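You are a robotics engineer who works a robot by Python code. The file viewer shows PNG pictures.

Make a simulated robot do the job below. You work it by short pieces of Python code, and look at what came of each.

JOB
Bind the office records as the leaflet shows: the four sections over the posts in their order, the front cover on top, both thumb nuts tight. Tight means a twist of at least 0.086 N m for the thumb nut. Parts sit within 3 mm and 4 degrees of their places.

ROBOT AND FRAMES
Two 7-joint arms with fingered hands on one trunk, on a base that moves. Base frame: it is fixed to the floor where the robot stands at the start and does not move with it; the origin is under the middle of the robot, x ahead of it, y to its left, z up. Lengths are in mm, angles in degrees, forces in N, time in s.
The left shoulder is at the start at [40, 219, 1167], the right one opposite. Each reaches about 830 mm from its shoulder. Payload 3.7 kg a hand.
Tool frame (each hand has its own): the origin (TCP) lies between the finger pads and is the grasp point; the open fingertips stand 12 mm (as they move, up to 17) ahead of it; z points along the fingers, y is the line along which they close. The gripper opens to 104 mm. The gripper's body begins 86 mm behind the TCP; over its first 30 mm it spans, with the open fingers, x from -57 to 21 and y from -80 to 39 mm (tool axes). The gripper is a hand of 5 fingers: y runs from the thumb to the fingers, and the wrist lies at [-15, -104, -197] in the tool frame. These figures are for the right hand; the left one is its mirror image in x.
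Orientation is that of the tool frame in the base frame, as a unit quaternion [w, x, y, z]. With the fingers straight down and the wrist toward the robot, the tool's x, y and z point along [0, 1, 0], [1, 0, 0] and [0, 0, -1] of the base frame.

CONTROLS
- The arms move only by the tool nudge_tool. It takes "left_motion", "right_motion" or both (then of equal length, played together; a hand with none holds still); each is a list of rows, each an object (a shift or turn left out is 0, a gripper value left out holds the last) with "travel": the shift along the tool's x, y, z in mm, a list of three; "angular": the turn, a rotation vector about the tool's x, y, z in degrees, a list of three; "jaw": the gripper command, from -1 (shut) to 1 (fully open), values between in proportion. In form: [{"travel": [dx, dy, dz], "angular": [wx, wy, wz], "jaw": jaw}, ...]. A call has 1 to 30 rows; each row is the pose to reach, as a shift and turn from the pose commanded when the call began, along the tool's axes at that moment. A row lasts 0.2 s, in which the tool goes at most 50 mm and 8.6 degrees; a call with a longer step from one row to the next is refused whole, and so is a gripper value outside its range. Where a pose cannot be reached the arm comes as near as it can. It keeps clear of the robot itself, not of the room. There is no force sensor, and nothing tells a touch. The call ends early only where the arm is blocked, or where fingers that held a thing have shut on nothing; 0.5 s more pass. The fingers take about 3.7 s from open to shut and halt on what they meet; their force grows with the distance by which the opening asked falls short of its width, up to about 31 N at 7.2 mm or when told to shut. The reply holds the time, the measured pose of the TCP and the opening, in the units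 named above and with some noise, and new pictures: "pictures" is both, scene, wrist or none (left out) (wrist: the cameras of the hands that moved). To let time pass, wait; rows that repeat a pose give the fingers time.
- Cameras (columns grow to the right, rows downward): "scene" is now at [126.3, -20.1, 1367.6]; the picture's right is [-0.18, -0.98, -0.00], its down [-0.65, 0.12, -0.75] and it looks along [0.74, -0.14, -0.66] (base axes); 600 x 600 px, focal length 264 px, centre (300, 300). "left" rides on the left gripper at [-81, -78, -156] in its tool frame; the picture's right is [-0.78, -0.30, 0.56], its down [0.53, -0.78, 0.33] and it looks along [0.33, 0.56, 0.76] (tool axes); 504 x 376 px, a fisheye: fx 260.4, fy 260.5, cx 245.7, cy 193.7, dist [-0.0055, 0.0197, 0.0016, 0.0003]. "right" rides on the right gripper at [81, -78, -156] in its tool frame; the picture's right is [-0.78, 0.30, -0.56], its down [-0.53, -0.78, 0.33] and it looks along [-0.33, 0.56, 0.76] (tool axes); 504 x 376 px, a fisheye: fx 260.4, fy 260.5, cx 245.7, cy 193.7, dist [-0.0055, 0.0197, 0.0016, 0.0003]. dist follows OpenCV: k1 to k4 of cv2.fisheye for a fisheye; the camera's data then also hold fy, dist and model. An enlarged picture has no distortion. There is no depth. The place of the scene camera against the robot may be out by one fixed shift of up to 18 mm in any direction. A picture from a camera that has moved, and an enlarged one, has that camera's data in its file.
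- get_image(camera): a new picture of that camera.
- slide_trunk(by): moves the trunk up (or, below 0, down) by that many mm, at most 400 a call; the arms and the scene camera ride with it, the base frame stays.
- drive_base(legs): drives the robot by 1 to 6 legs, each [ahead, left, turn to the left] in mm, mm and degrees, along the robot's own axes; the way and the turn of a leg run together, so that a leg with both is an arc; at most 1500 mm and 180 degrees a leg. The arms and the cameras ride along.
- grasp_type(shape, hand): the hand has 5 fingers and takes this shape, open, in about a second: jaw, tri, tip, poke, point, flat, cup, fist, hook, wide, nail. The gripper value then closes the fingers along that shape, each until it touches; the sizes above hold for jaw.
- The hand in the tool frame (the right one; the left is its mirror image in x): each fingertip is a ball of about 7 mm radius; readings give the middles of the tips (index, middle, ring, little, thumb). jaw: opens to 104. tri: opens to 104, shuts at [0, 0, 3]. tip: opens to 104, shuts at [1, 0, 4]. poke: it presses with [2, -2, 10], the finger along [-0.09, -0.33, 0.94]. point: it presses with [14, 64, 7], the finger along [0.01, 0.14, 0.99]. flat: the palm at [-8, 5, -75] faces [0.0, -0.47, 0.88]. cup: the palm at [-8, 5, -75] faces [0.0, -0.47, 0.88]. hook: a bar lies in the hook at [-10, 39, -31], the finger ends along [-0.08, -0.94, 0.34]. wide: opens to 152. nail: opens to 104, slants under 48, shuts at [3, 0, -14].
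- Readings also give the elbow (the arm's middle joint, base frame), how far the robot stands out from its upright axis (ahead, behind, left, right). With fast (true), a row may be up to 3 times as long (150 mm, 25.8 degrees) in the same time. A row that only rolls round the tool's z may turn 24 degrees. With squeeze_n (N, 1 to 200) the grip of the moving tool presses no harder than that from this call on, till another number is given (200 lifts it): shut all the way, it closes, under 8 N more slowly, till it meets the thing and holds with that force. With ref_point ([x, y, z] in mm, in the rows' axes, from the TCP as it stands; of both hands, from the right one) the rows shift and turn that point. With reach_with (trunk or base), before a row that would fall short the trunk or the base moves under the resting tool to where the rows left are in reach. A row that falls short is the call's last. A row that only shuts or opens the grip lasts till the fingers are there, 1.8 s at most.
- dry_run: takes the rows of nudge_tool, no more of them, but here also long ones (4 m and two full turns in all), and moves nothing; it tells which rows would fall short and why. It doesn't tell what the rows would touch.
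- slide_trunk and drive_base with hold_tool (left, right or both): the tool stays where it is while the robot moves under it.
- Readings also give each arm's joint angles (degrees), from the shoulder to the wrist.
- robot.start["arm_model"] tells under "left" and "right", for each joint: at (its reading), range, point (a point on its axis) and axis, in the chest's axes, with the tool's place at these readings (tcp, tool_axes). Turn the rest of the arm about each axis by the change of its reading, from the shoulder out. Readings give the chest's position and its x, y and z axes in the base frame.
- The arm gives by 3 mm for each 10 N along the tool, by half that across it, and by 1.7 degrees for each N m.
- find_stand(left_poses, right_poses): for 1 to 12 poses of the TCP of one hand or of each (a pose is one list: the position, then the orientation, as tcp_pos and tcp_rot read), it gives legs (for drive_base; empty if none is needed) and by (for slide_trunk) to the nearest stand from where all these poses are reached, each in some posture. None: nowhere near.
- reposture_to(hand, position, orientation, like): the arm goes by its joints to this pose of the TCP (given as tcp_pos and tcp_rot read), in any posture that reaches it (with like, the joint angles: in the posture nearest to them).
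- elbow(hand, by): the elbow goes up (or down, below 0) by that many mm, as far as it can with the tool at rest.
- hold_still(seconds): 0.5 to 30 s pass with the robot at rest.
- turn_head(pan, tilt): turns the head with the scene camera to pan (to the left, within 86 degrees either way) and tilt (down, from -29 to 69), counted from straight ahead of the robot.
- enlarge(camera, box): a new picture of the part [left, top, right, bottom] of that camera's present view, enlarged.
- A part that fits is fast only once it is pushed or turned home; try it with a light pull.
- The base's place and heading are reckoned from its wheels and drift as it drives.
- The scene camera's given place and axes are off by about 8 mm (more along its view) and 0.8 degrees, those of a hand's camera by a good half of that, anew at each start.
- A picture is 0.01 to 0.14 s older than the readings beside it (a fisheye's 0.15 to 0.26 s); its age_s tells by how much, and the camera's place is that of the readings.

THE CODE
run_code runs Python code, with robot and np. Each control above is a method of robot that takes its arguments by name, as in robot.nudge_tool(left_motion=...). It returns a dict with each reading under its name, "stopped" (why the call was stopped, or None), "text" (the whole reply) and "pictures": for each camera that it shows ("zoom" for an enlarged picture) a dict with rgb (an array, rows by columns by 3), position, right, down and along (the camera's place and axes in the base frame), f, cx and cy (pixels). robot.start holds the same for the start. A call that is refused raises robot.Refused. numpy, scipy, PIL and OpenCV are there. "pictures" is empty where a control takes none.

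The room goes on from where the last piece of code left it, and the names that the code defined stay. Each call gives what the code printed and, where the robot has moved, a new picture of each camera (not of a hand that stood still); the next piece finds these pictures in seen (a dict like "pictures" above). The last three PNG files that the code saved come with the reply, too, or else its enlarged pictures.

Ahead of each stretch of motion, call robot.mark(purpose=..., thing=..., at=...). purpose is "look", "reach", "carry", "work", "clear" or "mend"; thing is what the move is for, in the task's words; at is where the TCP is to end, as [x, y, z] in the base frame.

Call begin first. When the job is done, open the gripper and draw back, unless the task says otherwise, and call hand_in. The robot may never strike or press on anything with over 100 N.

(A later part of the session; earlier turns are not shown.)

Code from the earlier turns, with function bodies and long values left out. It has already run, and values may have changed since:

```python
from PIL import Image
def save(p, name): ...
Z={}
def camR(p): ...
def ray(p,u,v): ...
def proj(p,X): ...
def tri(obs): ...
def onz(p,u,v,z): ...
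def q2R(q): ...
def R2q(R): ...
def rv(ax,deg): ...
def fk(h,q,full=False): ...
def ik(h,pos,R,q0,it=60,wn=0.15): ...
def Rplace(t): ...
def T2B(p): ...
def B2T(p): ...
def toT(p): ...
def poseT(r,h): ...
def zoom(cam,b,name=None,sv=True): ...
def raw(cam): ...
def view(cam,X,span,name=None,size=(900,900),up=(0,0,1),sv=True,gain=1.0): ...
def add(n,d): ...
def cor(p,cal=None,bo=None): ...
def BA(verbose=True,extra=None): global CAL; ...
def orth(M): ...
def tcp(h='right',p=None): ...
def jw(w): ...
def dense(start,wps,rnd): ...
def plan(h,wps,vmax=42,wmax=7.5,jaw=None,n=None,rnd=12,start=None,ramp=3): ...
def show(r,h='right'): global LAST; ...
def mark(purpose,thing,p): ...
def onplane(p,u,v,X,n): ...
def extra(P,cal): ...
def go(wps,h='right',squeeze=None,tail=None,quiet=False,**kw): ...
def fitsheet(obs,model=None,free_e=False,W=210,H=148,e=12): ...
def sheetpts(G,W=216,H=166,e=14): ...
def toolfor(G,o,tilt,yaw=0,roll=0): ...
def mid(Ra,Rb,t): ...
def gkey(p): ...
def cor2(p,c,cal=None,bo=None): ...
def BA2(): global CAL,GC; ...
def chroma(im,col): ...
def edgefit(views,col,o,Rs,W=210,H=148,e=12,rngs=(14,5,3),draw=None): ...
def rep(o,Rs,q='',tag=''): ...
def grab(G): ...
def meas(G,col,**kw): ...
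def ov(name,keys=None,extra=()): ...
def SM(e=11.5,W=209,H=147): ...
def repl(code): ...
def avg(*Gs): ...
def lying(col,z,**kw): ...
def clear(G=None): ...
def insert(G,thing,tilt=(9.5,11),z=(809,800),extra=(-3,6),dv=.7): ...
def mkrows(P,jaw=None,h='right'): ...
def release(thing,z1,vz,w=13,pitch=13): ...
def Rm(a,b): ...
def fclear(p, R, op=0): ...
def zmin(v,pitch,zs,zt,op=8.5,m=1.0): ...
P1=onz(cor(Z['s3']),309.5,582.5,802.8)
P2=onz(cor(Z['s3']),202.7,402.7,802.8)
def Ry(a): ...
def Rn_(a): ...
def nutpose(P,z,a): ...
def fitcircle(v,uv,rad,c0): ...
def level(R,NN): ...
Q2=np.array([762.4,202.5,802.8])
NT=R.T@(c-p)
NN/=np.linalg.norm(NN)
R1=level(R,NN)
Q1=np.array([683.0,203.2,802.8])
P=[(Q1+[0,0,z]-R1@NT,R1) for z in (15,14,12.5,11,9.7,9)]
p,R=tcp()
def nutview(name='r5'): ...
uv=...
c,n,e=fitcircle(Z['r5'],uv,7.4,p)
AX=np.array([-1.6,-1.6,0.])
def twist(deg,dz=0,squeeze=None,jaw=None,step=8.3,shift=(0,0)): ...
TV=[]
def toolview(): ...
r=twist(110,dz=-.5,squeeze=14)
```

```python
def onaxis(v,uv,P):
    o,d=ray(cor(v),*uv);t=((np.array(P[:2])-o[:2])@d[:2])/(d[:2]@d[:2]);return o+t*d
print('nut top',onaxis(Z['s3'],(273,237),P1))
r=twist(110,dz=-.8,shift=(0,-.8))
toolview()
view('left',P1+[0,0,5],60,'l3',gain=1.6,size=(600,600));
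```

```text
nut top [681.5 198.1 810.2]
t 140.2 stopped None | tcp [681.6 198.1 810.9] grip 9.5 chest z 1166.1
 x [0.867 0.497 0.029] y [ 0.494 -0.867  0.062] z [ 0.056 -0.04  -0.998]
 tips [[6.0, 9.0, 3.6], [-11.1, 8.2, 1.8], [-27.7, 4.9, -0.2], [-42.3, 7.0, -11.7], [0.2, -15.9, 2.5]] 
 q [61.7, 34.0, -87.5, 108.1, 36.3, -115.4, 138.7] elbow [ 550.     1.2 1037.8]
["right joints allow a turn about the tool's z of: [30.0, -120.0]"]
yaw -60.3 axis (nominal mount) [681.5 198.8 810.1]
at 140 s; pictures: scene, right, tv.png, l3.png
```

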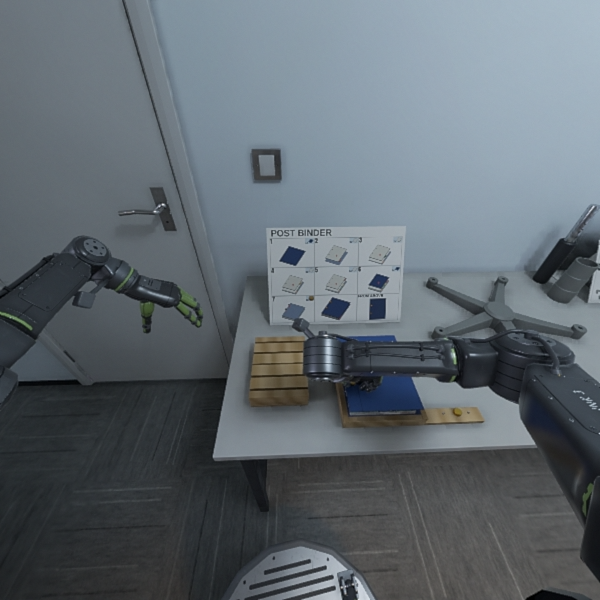

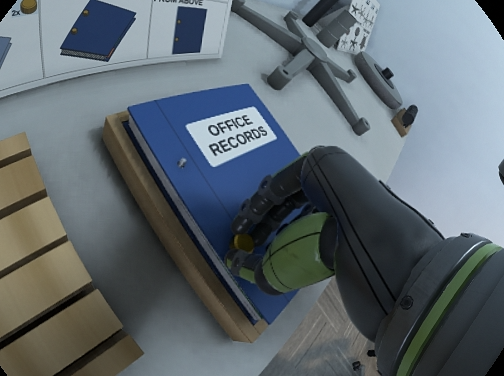

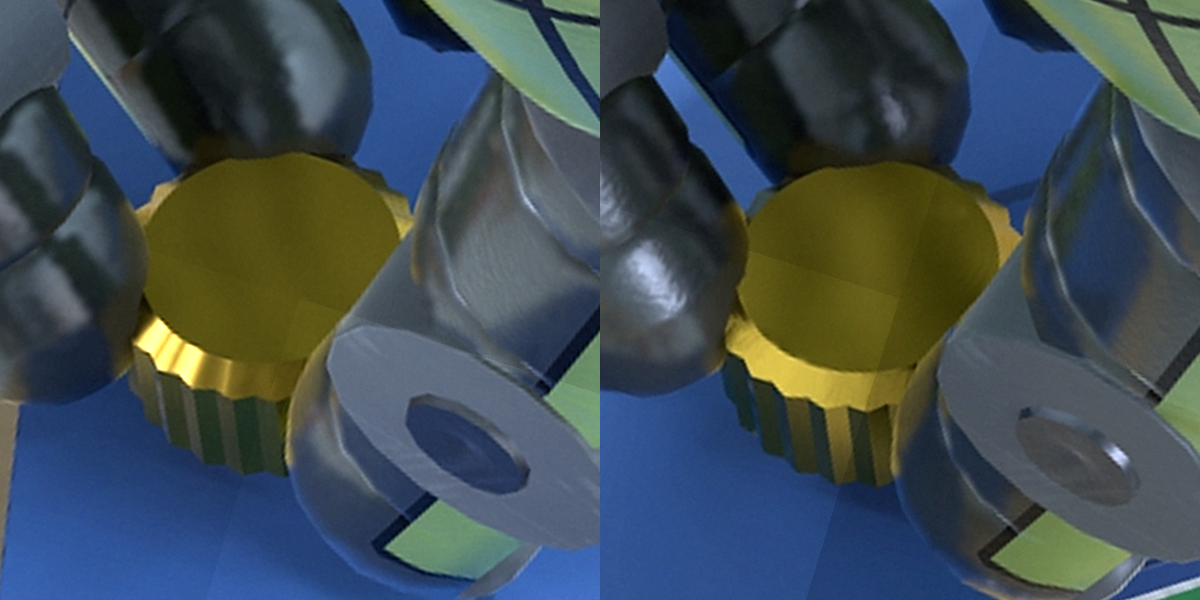

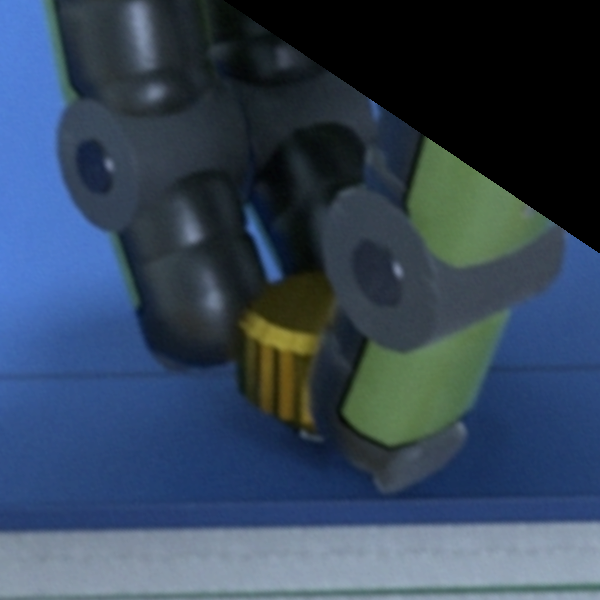

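```python
LV=[Z['l3']['rgb']]
def leftview(P=None):
    P=P1 if P is None else P
    v=view('left',P+[0,0,5],60,'l3',gain=1.6,size=(600,600),sv=False);LV.append(v['rgb']);Image.fromarray(np.hstack(LV[-2:])).save('lv.png')
p,R=tcp()
r=go([(p+[0,0,-2],R)],vmax=1,ramp=1)
r=robot.hold_still(seconds=.5)
toolview();leftview()
```

```text
3 rows
t 141.0 stopped None | tcp [682.1 199.7 809. ] grip 9.0 chest z 1165.9
 x [0.866 0.499 0.03 ] y [ 0.497 -0.866  0.059] z [ 0.056 -0.037 -0.998]
 tips [[5.9, 8.5, 4.4], [-11.1, 8.2, 1.8], [-27.7, 4.9, -0.2], [-42.3, 7.0, -11.7], [0.1, -14.8, 2.3]] 
 q [63.8, 34.1, -90.2, 108.1, 38.1, -114.1, 140.2] elbow [ 553.2    1.5 1045.8]
["right joints allow a turn about the tool's z of: [30.0, -120.0]"]
at 141 s; pictures: scene, tv.png, lv.png
```

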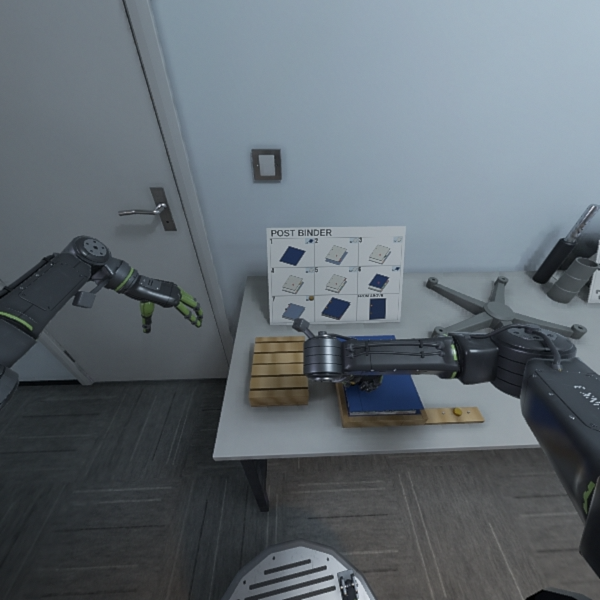

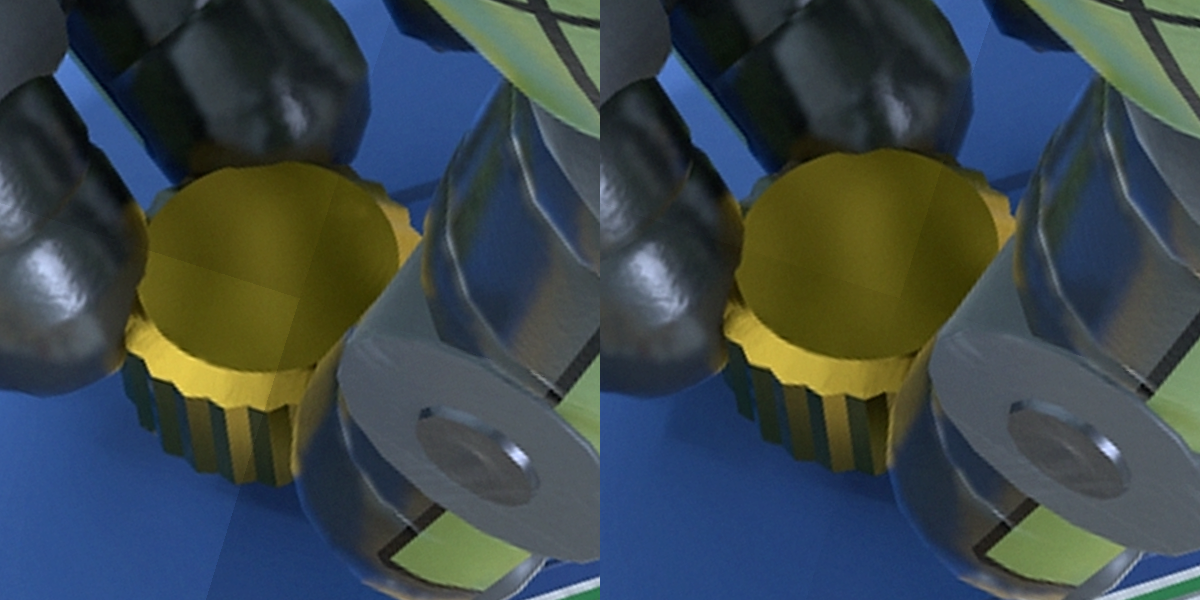

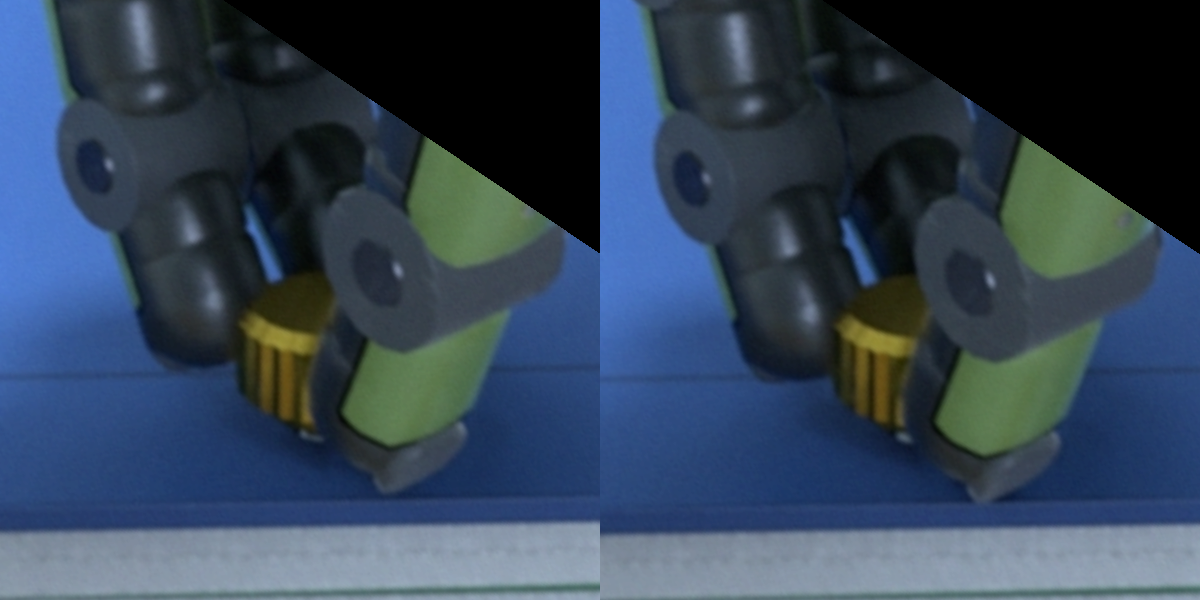

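```python
p,R=tcp();c=p+R@AX
Rq=Ry(-58);P=[(p,R),(c+[0,0,.5]-mid(R,Rq,.3)@AX,mid(R,Rq,.3)),(c+[-.3,-1,2]-Rq@AX,Rq)]
mark('work','thumb nut',P[-1][0])
r=robot.nudge_tool(right_motion=mkrows(P,jw(32)));show(r)
toolview();leftview()
```

```text
t 144.1 stopped None | tcp [680.1 196.6 807.9] grip 34.6 chest z 1165.8
 x [0.848 0.53  0.004] y [ 0.53  -0.848 -0.003] z [ 0.002  0.004 -1.   ]
 tips [[7.0, 23.7, 3.5], [-11.2, 22.8, 3.1], [-28.2, 23.7, 0.2], [-42.0, 25.6, -12.2], [-0.3, -23.7, 3.7]] 
 q [64.8, 36.2, -90.0, 108.6, 41.1, -110.4, 137.1] elbow [ 553.9   -9.4 1053.7]
["right joints allow a turn about the tool's z of: [40.0, -110.0]"]
at 144 s; pictures: scene, right, tv.png, lv.png
```

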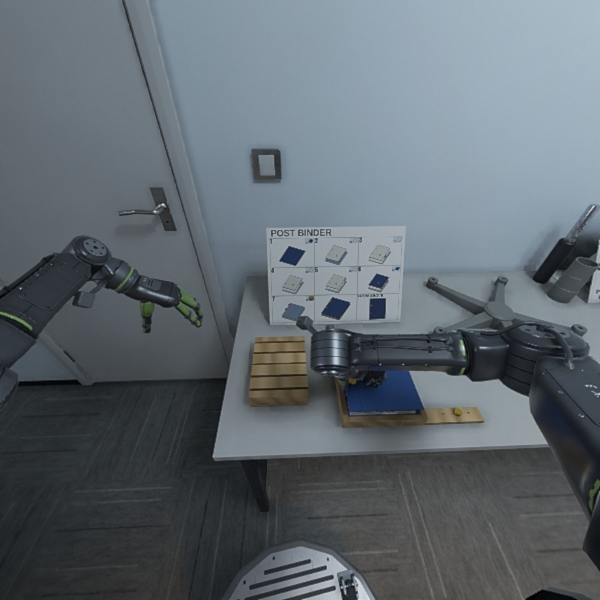

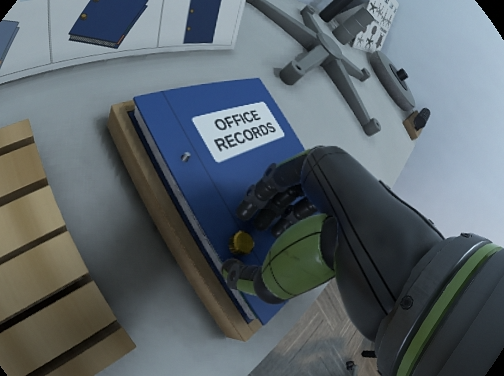

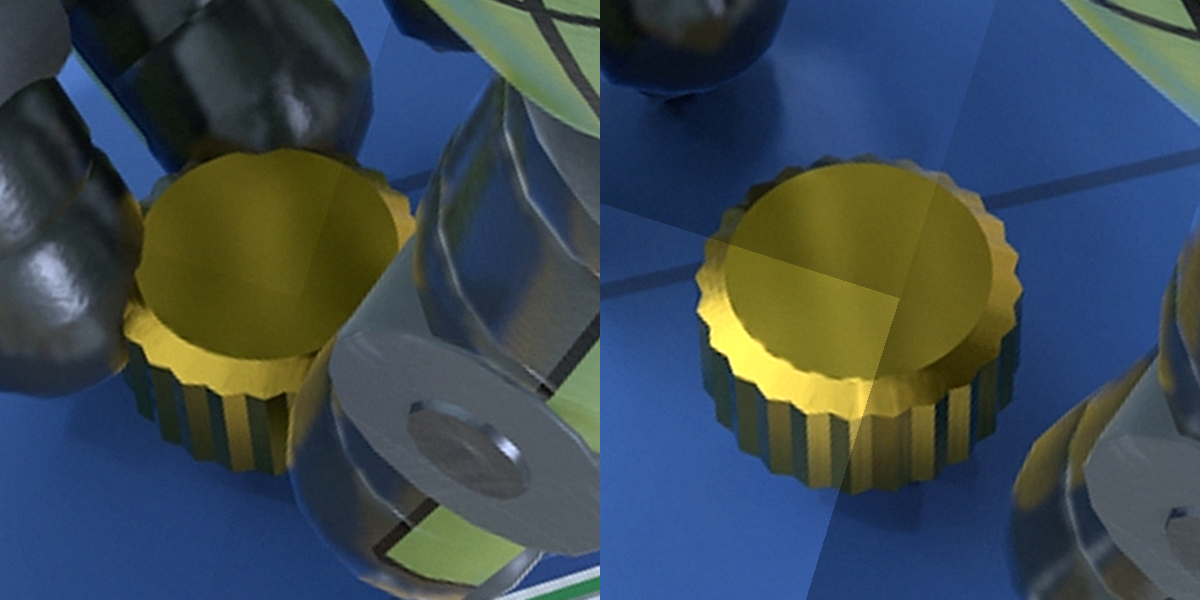

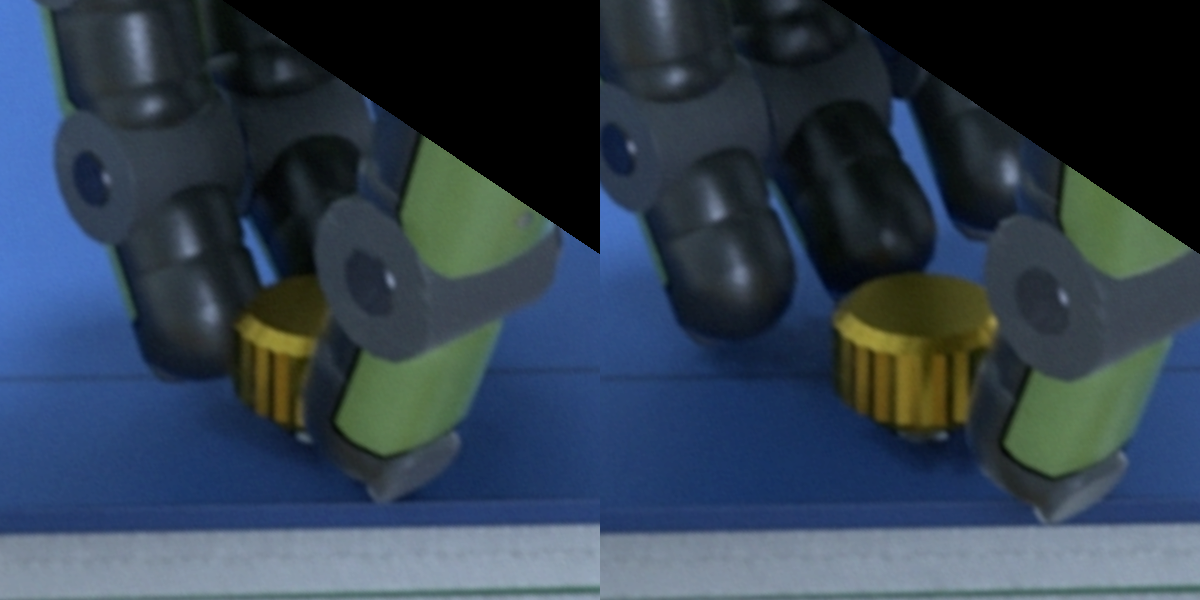

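```python
p,R=tcp()
uv=[(126,270),(140,222),(190,178),(258,163),(325,178),(375,218),(392,270),(378,318),(330,362),(258,379),(190,363),(143,322)]
c,n,e=fitcircle(TV[-1],uv,7.4,p);print(c,R.T@(c-p),'tilt',np.degrees(n[:2]),round(e,2))
view('scene',P1+[0,0,8],60,'s3',gain=1.6,size=(600,600));
view('left',(P1+P2)/2+[0,0,5],120,'l4',gain=1.6,size=(1200,500));
```

```text
[679.5 199.  811. ] [ 0.7 -2.4 -3.1] tilt [-1.  0.] 0.03
at 144 s; pictures: s3.png, l4.png
```

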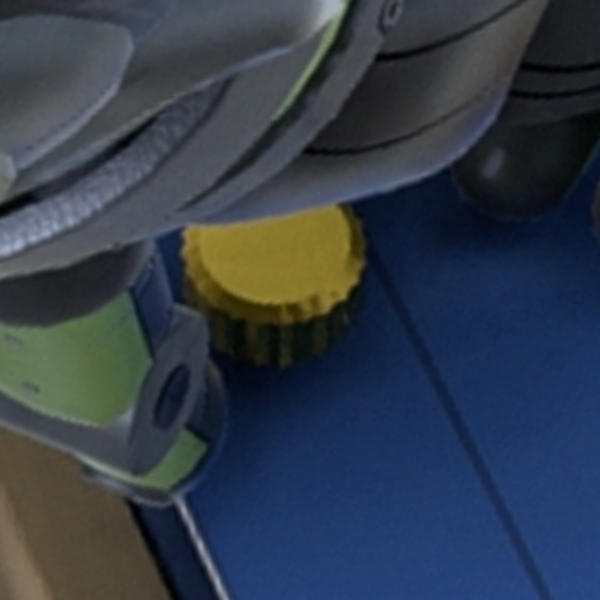

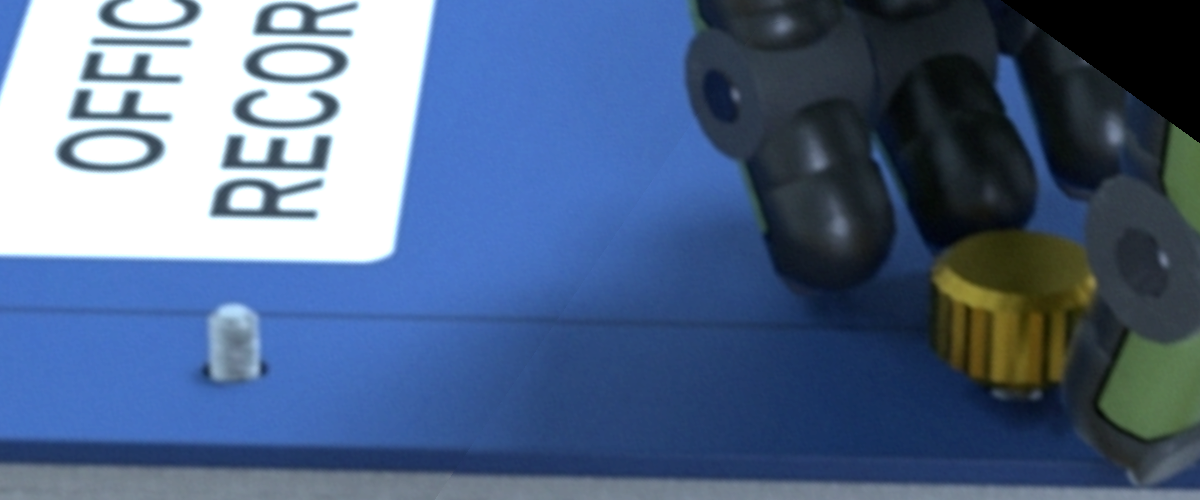

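```python
def roll(deg,dp=(0,0,0),step=16,jaw=None,squeeze=None,pre=None,tail=None,quiet=False,front=False):
    # pure roll about the tool's z through AX; dp is a shift in the table frame
    p,R=tcp();n=1
    prof=lambda n: np.minimum(1,np.minimum(np.arange(1,n+1),np.arange(n,0,-1))/3)
    while prof(n).sum()*step<abs(deg): n+=1
    s=np.cumsum(prof(n));s/=s[-1];rows=[{'jaw':j} for j in (pre or [])]
    for i,t in enumerate(s):
        k=min(1,(i+1)/2) if front else t
        rows.append({'travel':[float(x) for x in R.T@np.array(dp,float)*k],'angular':[0,0,float(deg*t)]})
        if jaw is not None: rows[-1]['jaw']=jaw
    rows+=[dict(rows[-1],jaw=j) for j in (tail or [])]
    a={'right_motion':rows,'ref_point':[float(x) for x in AX]}
    if squeeze: a['squeeze_n']=squeeze
    r=robot.nudge_tool(**a);show(r);p,R=tcp();print('yaw %.1f'%np.degrees(np.arctan2(R[1,1],R[0,1])),'axis (nominal mount)',p+R@(AX+[1.8,.9,.7]));return r
NG=np.array([-.8,-1.6,0])
dp=c-(p+R@NG);dp[2]=2.5;print(dp)
mark('work','thumb nut',p+dp)
try:
    r=roll(-218,dp,front=True);toolview()
except robot.Refused as e: print('refused',e)
```

```text
[0.9 1.4 2.5]
t 147.9 stopped None | tcp [679.6 202.1 812.1] grip 34.6 chest z 1166.6
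 x [-0.344 -0.939 -0.007] y [-0.939  0.344  0.005] z [-0.002  0.008 -1.   ]
 tips [[7.0, 23.7, 3.5], [-11.2, 22.8, 3.1], [-28.2, 23.7, 0.2], [-42.0, 25.6, -12.2], [-0.3, -23.7, 3.7]] 
 q [80.8, 35.8, -105.0, 71.8, 122.4, -86.4, -122.5] elbow [ 572.3   -1.7 1121.3]
["right joints allow a turn about the tool's z of: [90.0, -70.0]"]
yaw 159.9 axis (nominal mount) [680.2 201.7 811.4]
at 148 s; pictures: scene, right, tv.png
```

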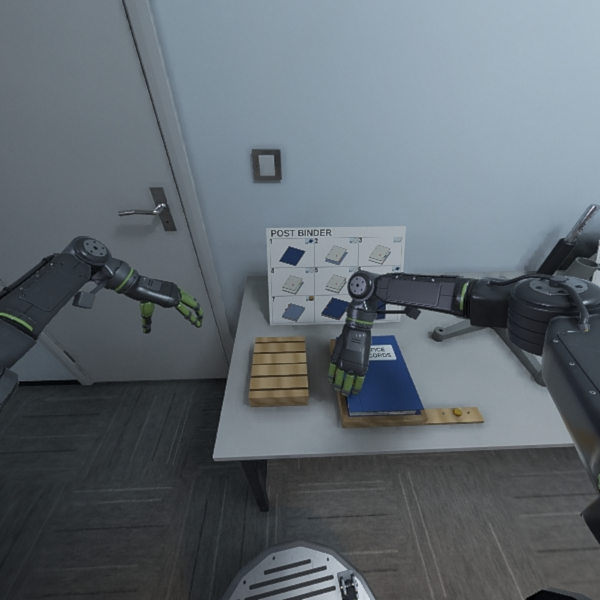

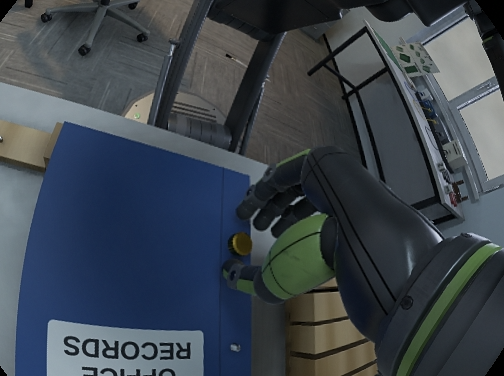

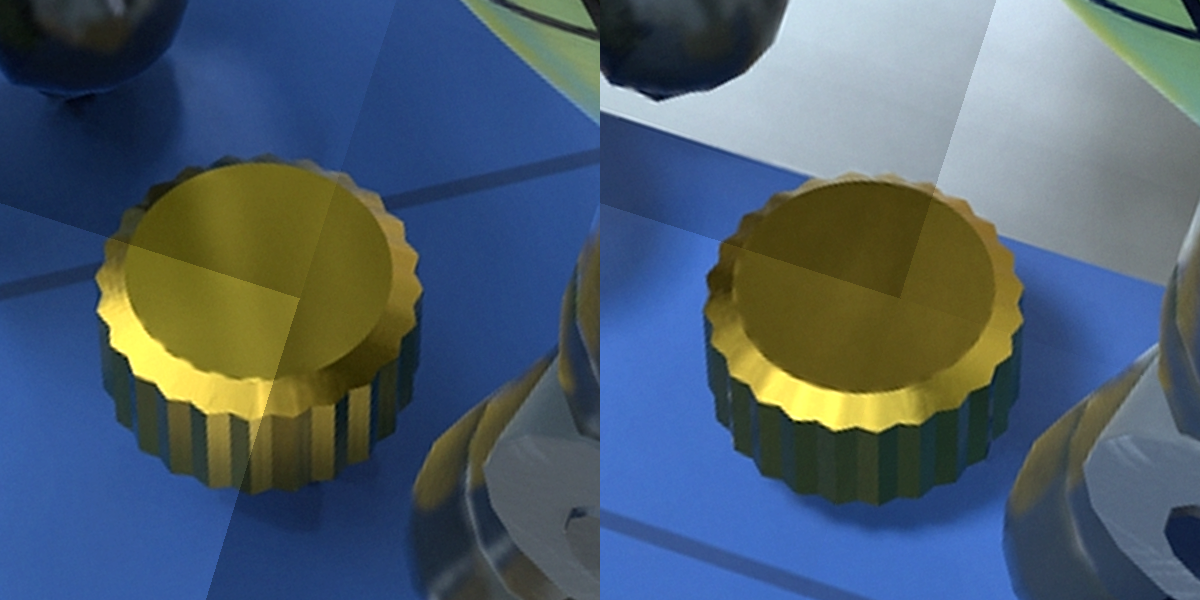

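```python
def ell(l,r_,t,b): return [((l+r_)/2+(r_-l)/2*np.cos(a),(t+b)/2+(b-t)/2*np.sin(a)) for a in np.arange(0,6.28,.5)]
def nutfit(l,r_,t,b):
    p,R=tcp();c,n,e=fitcircle(TV[-1],ell(l,r_,t,b),7.4,p);print(c,R.T@(c-p),'tilt',np.degrees(n[:2]),round(e,2));return c
c=nutfit(135,395,182,392)
print(robot.dry_run(right_motion=[{'angular':[0,0,a]} for a in range(10,221,10)])['text'])
```

```text
[681.2 202.3 811.3] [-0.7 -1.5  0.8] tilt [0.3 0.3] 0.0
every row is in reach
right fingertips at the last pose, as now bent (base frame): [[699.0, -173.0, 808.0], [681.0, -174.0, 808.0], [664.0, -175.0, 811.0], [650.0, -177.0, 823.0], [691.0, -126.0, 809.0]]
at 148 s; pictures: scene
```

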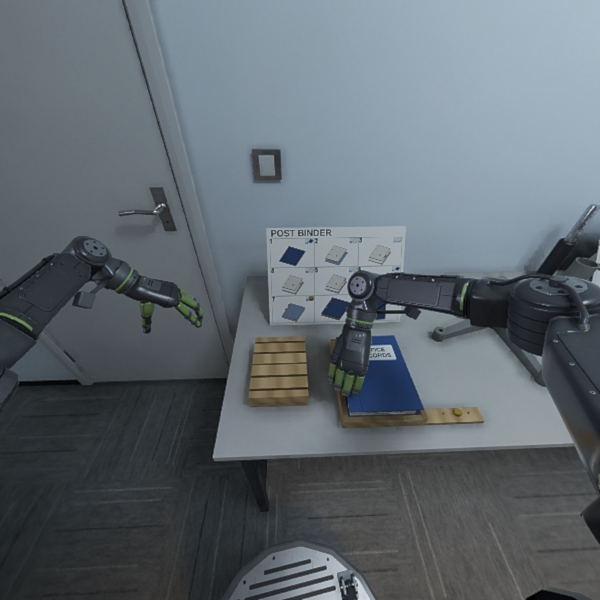

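```python
def grip(c,ztop=-1.5,squeeze=14):
    p,R=tcp();q=c-R@[NG[0],NG[1],ztop];rows=mkrows([(q,R)],jw(24));rows.append(dict(rows[0],jaw=-1))
    r=robot.nudge_tool(right_motion=rows,squeeze_n=squeeze);show(r);return r
r=grip(c);toolview()
r=roll(215,(0,0,-.8),step=11);toolview();leftview()
```

```text
t 149.9 stopped None | tcp [680.8 199.5 809. ] grip 9.7 chest z 1167.1
 x [-0.347 -0.938 -0.005] y [-0.938  0.347  0.001] z [ 0.001  0.005 -1.   ]
 tips [[6.4, 9.0, 4.1], [-10.4, 9.8, 3.7], [-26.8, 4.7, 1.1], [-43.1, 7.0, -11.7], [0.6, -14.9, 3.1]] 
 q [80.5, 35.8, -105.0, 71.6, 122.2, -86.1, -122.6] elbow [ 574.4   -4.  1114.1]
["right joints allow a turn about the tool's z of: [90.0, -70.0]"]
t 154.7 stopped None | tcp [682.8 201.  808.1] grip 6.2 chest z 1165.1
 x [0.821 0.571 0.012] y [ 0.571 -0.821  0.006] z [ 0.013  0.002 -1.   ]
 tips [[8.0, 8.4, 4.2], [-11.6, 9.7, 4.0], [-27.1, 3.1, 0.7], [-42.2, 5.4, -11.9], [1.2, -13.9, 3.1]] 
 q [63.3, 36.3, -88.6, 109.5, 38.0, -110.3, 134.3] elbow [ 548.2   -7.2 1046.4]
["right joints allow a turn about the tool's z of: [40.0, -110.0]"]
yaw -55.2 axis (nominal mount) [682.6 201.7 807.4]
at 155 s; pictures: scene, right, tv.png, lv.png
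```

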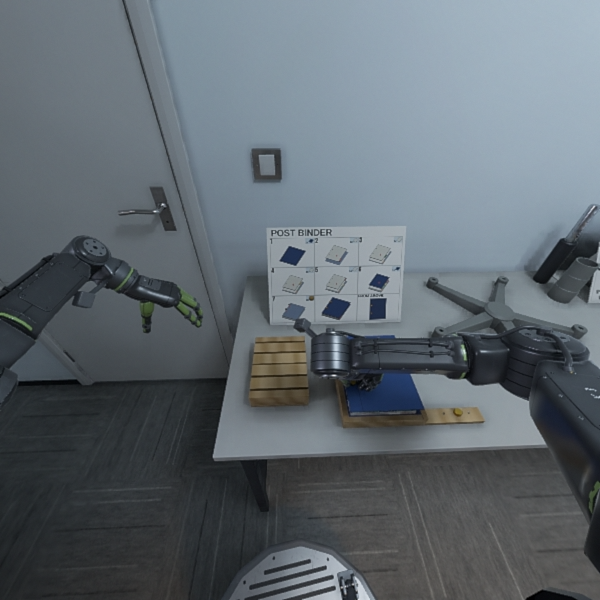

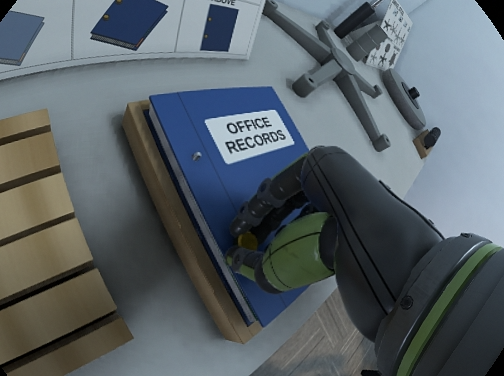

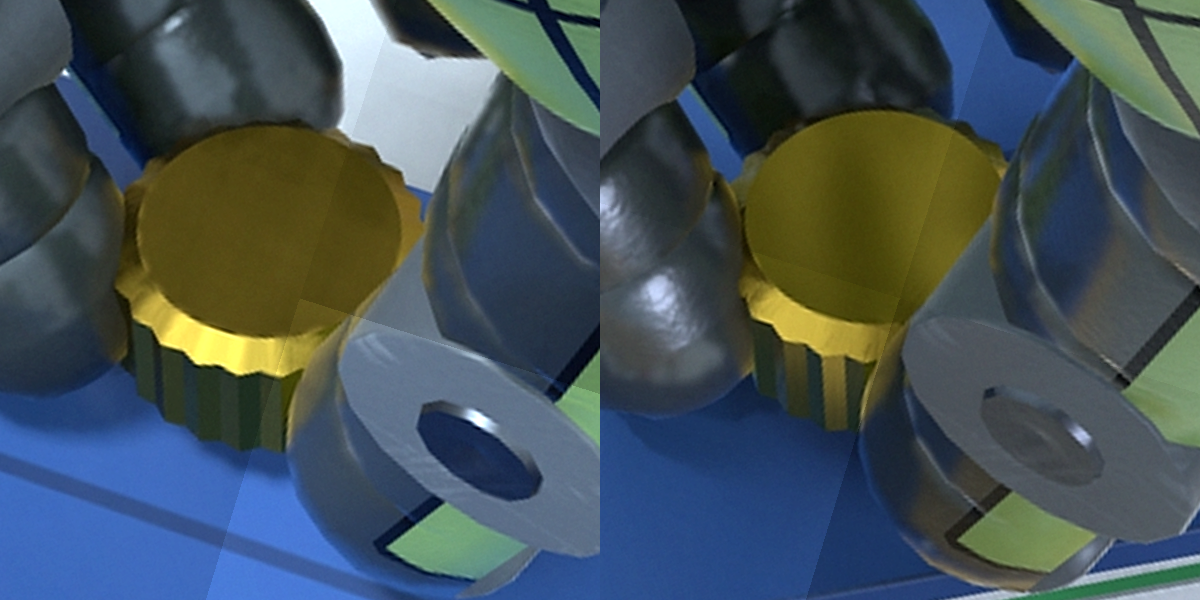

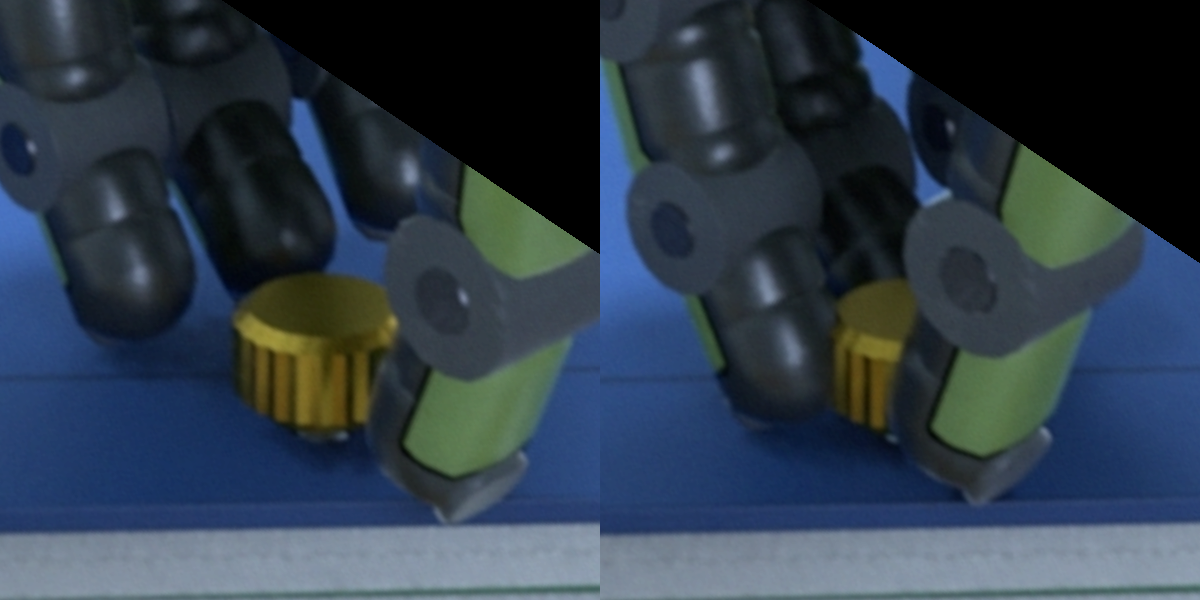

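```python
r=roll(7,(-.5,-1.5,0),step=8);r=robot.hold_still(seconds=.5);toolview();leftview()
view('left',P1+[0,0,0],30,'l5',gain=2.2,size=(600,600));
```

```text
t 155.5 stopped None | tcp [683.  200.  809.3] grip 5.9 chest z 1165.4
 x [0.885 0.466 0.013] y [ 0.466 -0.885 -0.005] z [ 0.009  0.011 -1.   ]
 tips [[7.7, 7.4, 4.0], [-11.6, 9.7, 3.9], [-27.1, 3.1, 0.7], [-42.2, 5.4, -11.9], [1.2, -13.9, 3.1]] 
 q [64.7, 35.1, -89.4, 107.0, 42.6, -111.7, 140.8] elbow [ 553.2   -5.5 1049. ]
["right joints allow a turn about the tool's z of: [40.0, -110.0]"]
yaw -62.2 axis (nominal mount) [682.8 200.7 808.6]
at 156 s; pictures: scene, right, tv.png, lv.png, l5.png
```

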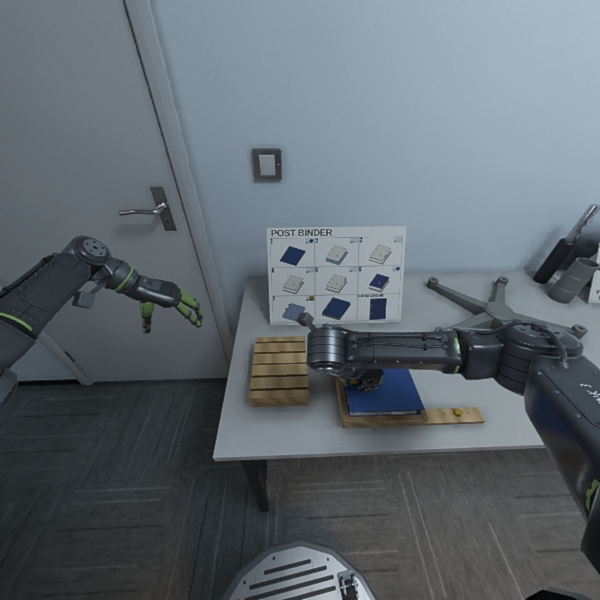

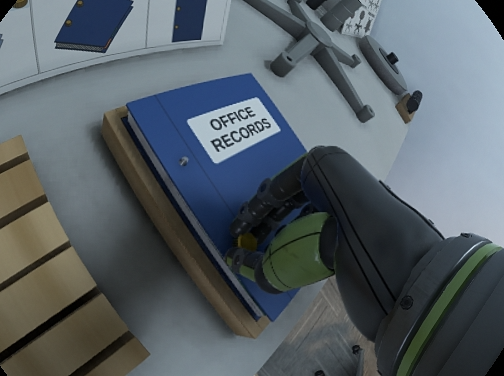

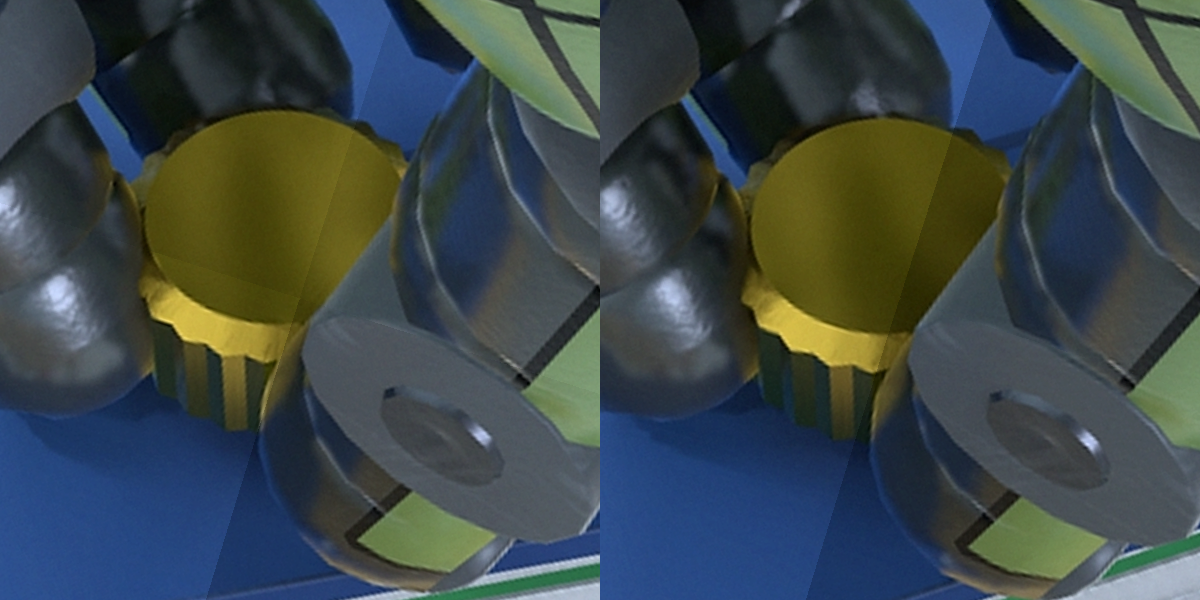

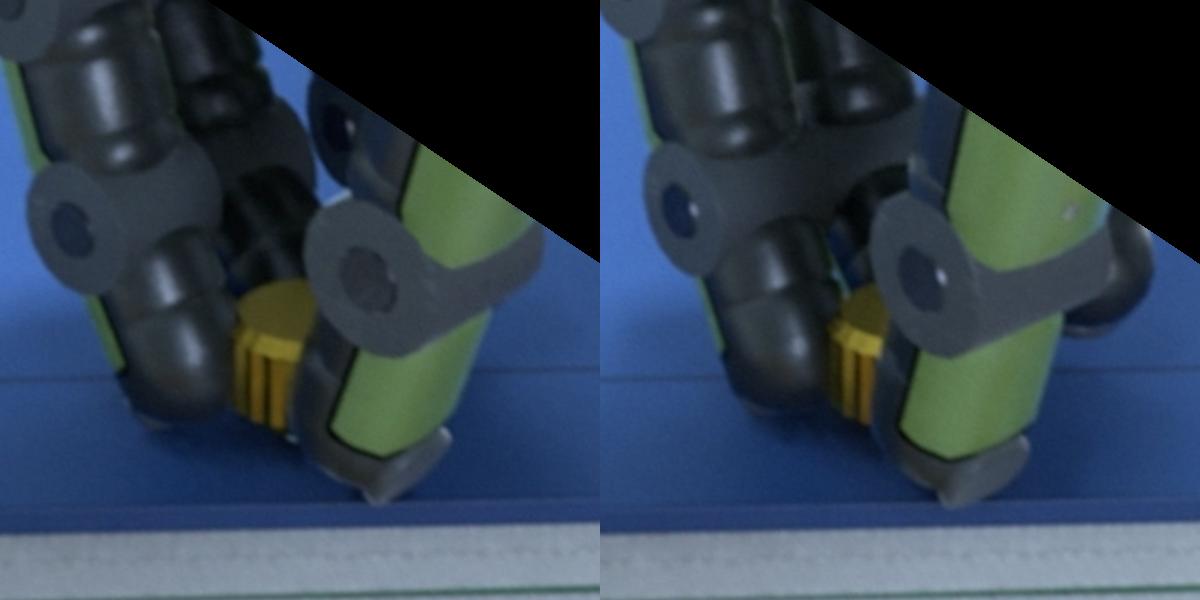

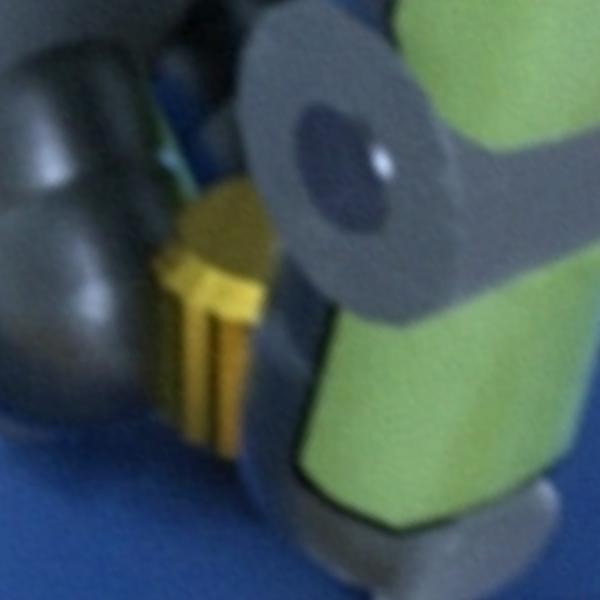

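```python
r=robot.nudge_tool(right_motion=[{'jaw':jw(32)}]);show(r)
LV.append(LV[2]);leftview();toolview()
view('scene',P1+[0,0,8],60,'s3',gain=1.6,size=(600,600));
r=roll(-222,(-.5,-1,2.5),front=True);toolview()
```

```text
t 157.3 stopped None | tcp [679.8 197.4 808.9] grip 32.7 chest z 1166.5
 x [0.884 0.467 0.002] y [ 0.467 -0.884 -0.006] z [-0.001  0.006 -1.   ]
 tips [[5.5, 23.7, 4.0], [-10.4, 23.3, 4.3], [-27.3, 23.8, 0.3], [-43.5, 25.7, -11.6], [0.0, -25.0, 3.2]] 
 q [64.8, 35.2, -89.5, 107.0, 43.1, -111.9, 140.3] elbow [ 553.2   -5.5 1049. ]
["right joints allow a turn about the tool's z of: [40.0, -110.0]"]
t 161.3 stopped None | tcp [679.2 197.9 810.3] grip 32.3 chest z 1165.9
 x [-0.343 -0.939 -0.009] y [-0.939  0.343 -0.001] z [ 0.004  0.008 -1.   ]
 tips [[6.0, 22.9, 3.6], [-10.4, 23.3, 4.3], [-27.3, 23.8, 0.3], [-43.5, 25.7, -11.6], [0.2, -23.9, 2.7]] 
 q [82.0, 36.3, -107.1, 72.7, 123.5, -85.2, -123.1] elbow [ 571.8   -7.5 1124.5]
["right joints allow a turn about the tool's z of: [90.0, -70.0]"]
yaw 159.9 axis (nominal mount) [679.8 197.5 809.6]
at 161 s; pictures: scene, right, lv.png, s3.png, tv.png
```

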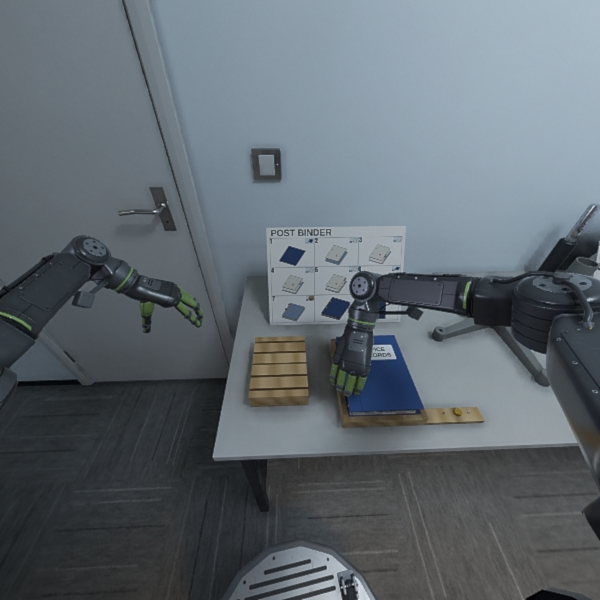

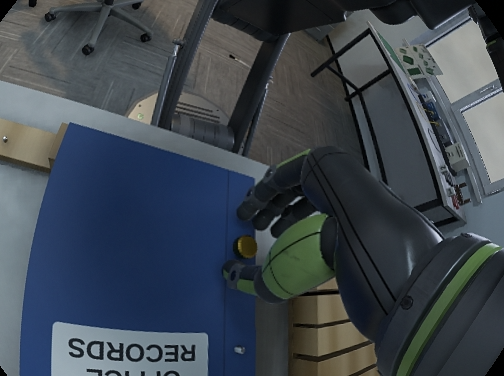

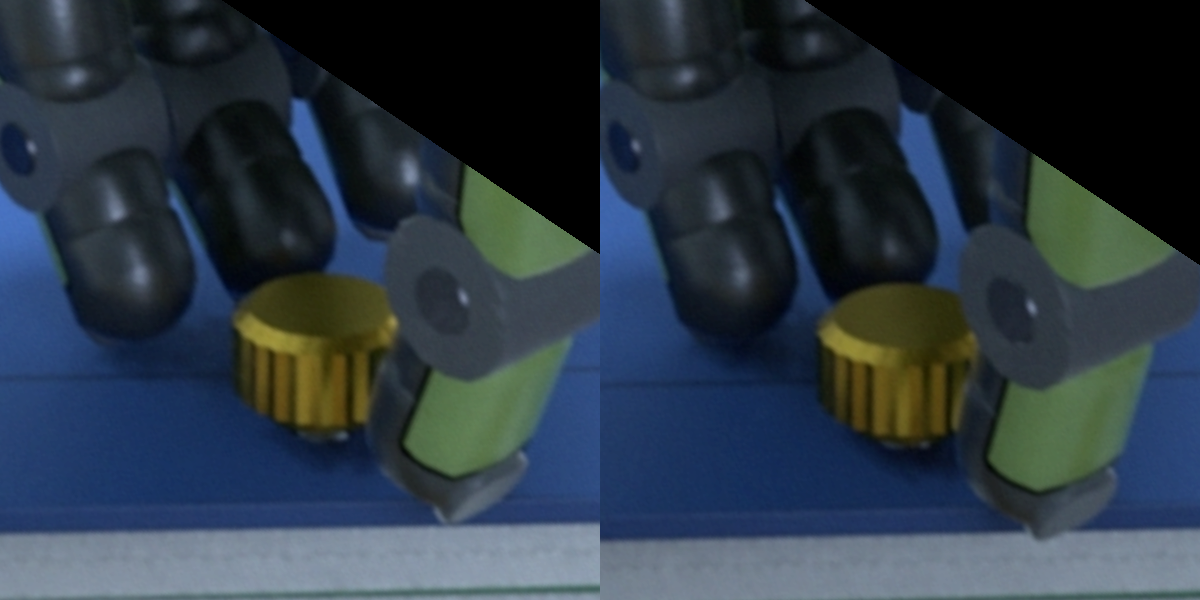

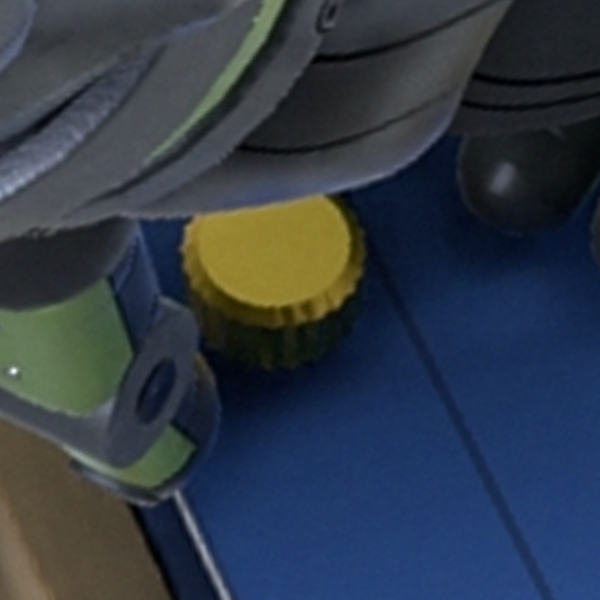

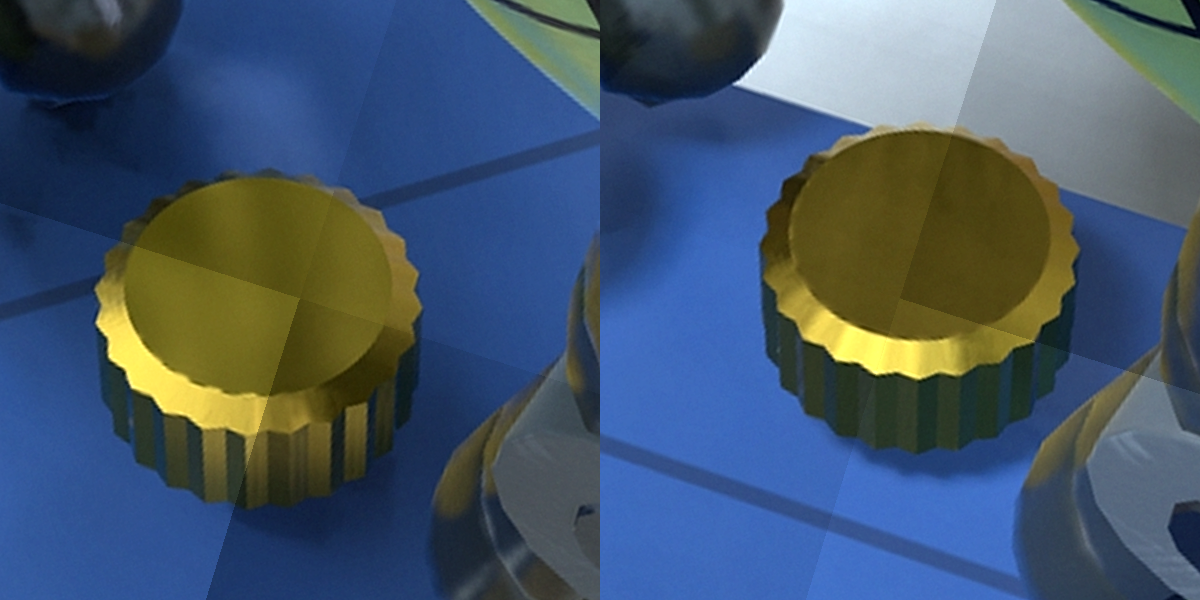

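```python
c=nutfit(190,451,130,340)
NG=np.array([-1.0,-1.4,0])
r=grip(c,ztop=-1.2,squeeze=15);toolview()
r=roll(150,(1.0,1.2,-.4),step=10);r=robot.hold_still(seconds=.5);print(r['right_fingertips']);toolview()
view('scene',P1+[0,0,8],60,'s3',gain=1.6,size=(600,600));leftview()
```

```text
[683.  201.1 811.8] [-4.3 -2.5 -1.5] tilt [-0.6 -0.4] 0.0
t 163.3 stopped None | tcp [681.5 200.5 811.7] grip 7.1 chest z 1165.9
 x [-0.345 -0.938 -0.005] y [-0.938  0.345 -0.001] z [ 0.003  0.005 -1.   ]
 tips [[5.4, 9.8, 4.2], [-10.6, 10.2, 3.6], [-27.3, 3.8, 0.0], [-43.6, 6.0, -11.6], [0.3, -14.7, 3.9]] 
 q [81.9, 35.6, -106.9, 71.9, 123.5, -85.3, -122.9] elbow [ 574.2   -1.3 1122. ]
["right joints allow a turn about the tool's z of: [90.0, -70.0]"]
t 167.0 stopped None | tcp [684.2 201.9 809.5] grip 6.5 chest z 1166.3
 x [-0.17   0.985 -0.001] y [0.985 0.17  0.001] z [ 0.001 -0.001 -1.   ]
 tips [[4.7, 9.0, 3.4], [-11.1, 9.3, 4.0], [-27.3, 3.8, 0.0], [-43.6, 6.0, -11.6], [0.3, -14.7, 3.9]] 
 q [71.6, 56.4, -101.7, 121.3, 27.4, -62.9, 82.9] elbow [ 500.8  -99.1 1100.4]
["right joints allow a turn about the tool's z of: [110.0, -40.0]"]
yaw 9.8 axis (nominal mount) [683.5 201.9 808.8]
[[4.7, 9.0, 3.4], [-11.1, 9.3, 4.0], [-27.3, 3.8, 0.0], [-43.6, 6.0, -11.6], [0.3, -14.7, 3.9]]
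at 167 s; pictures: scene, right, tv.png, s3.png, lv.png
```

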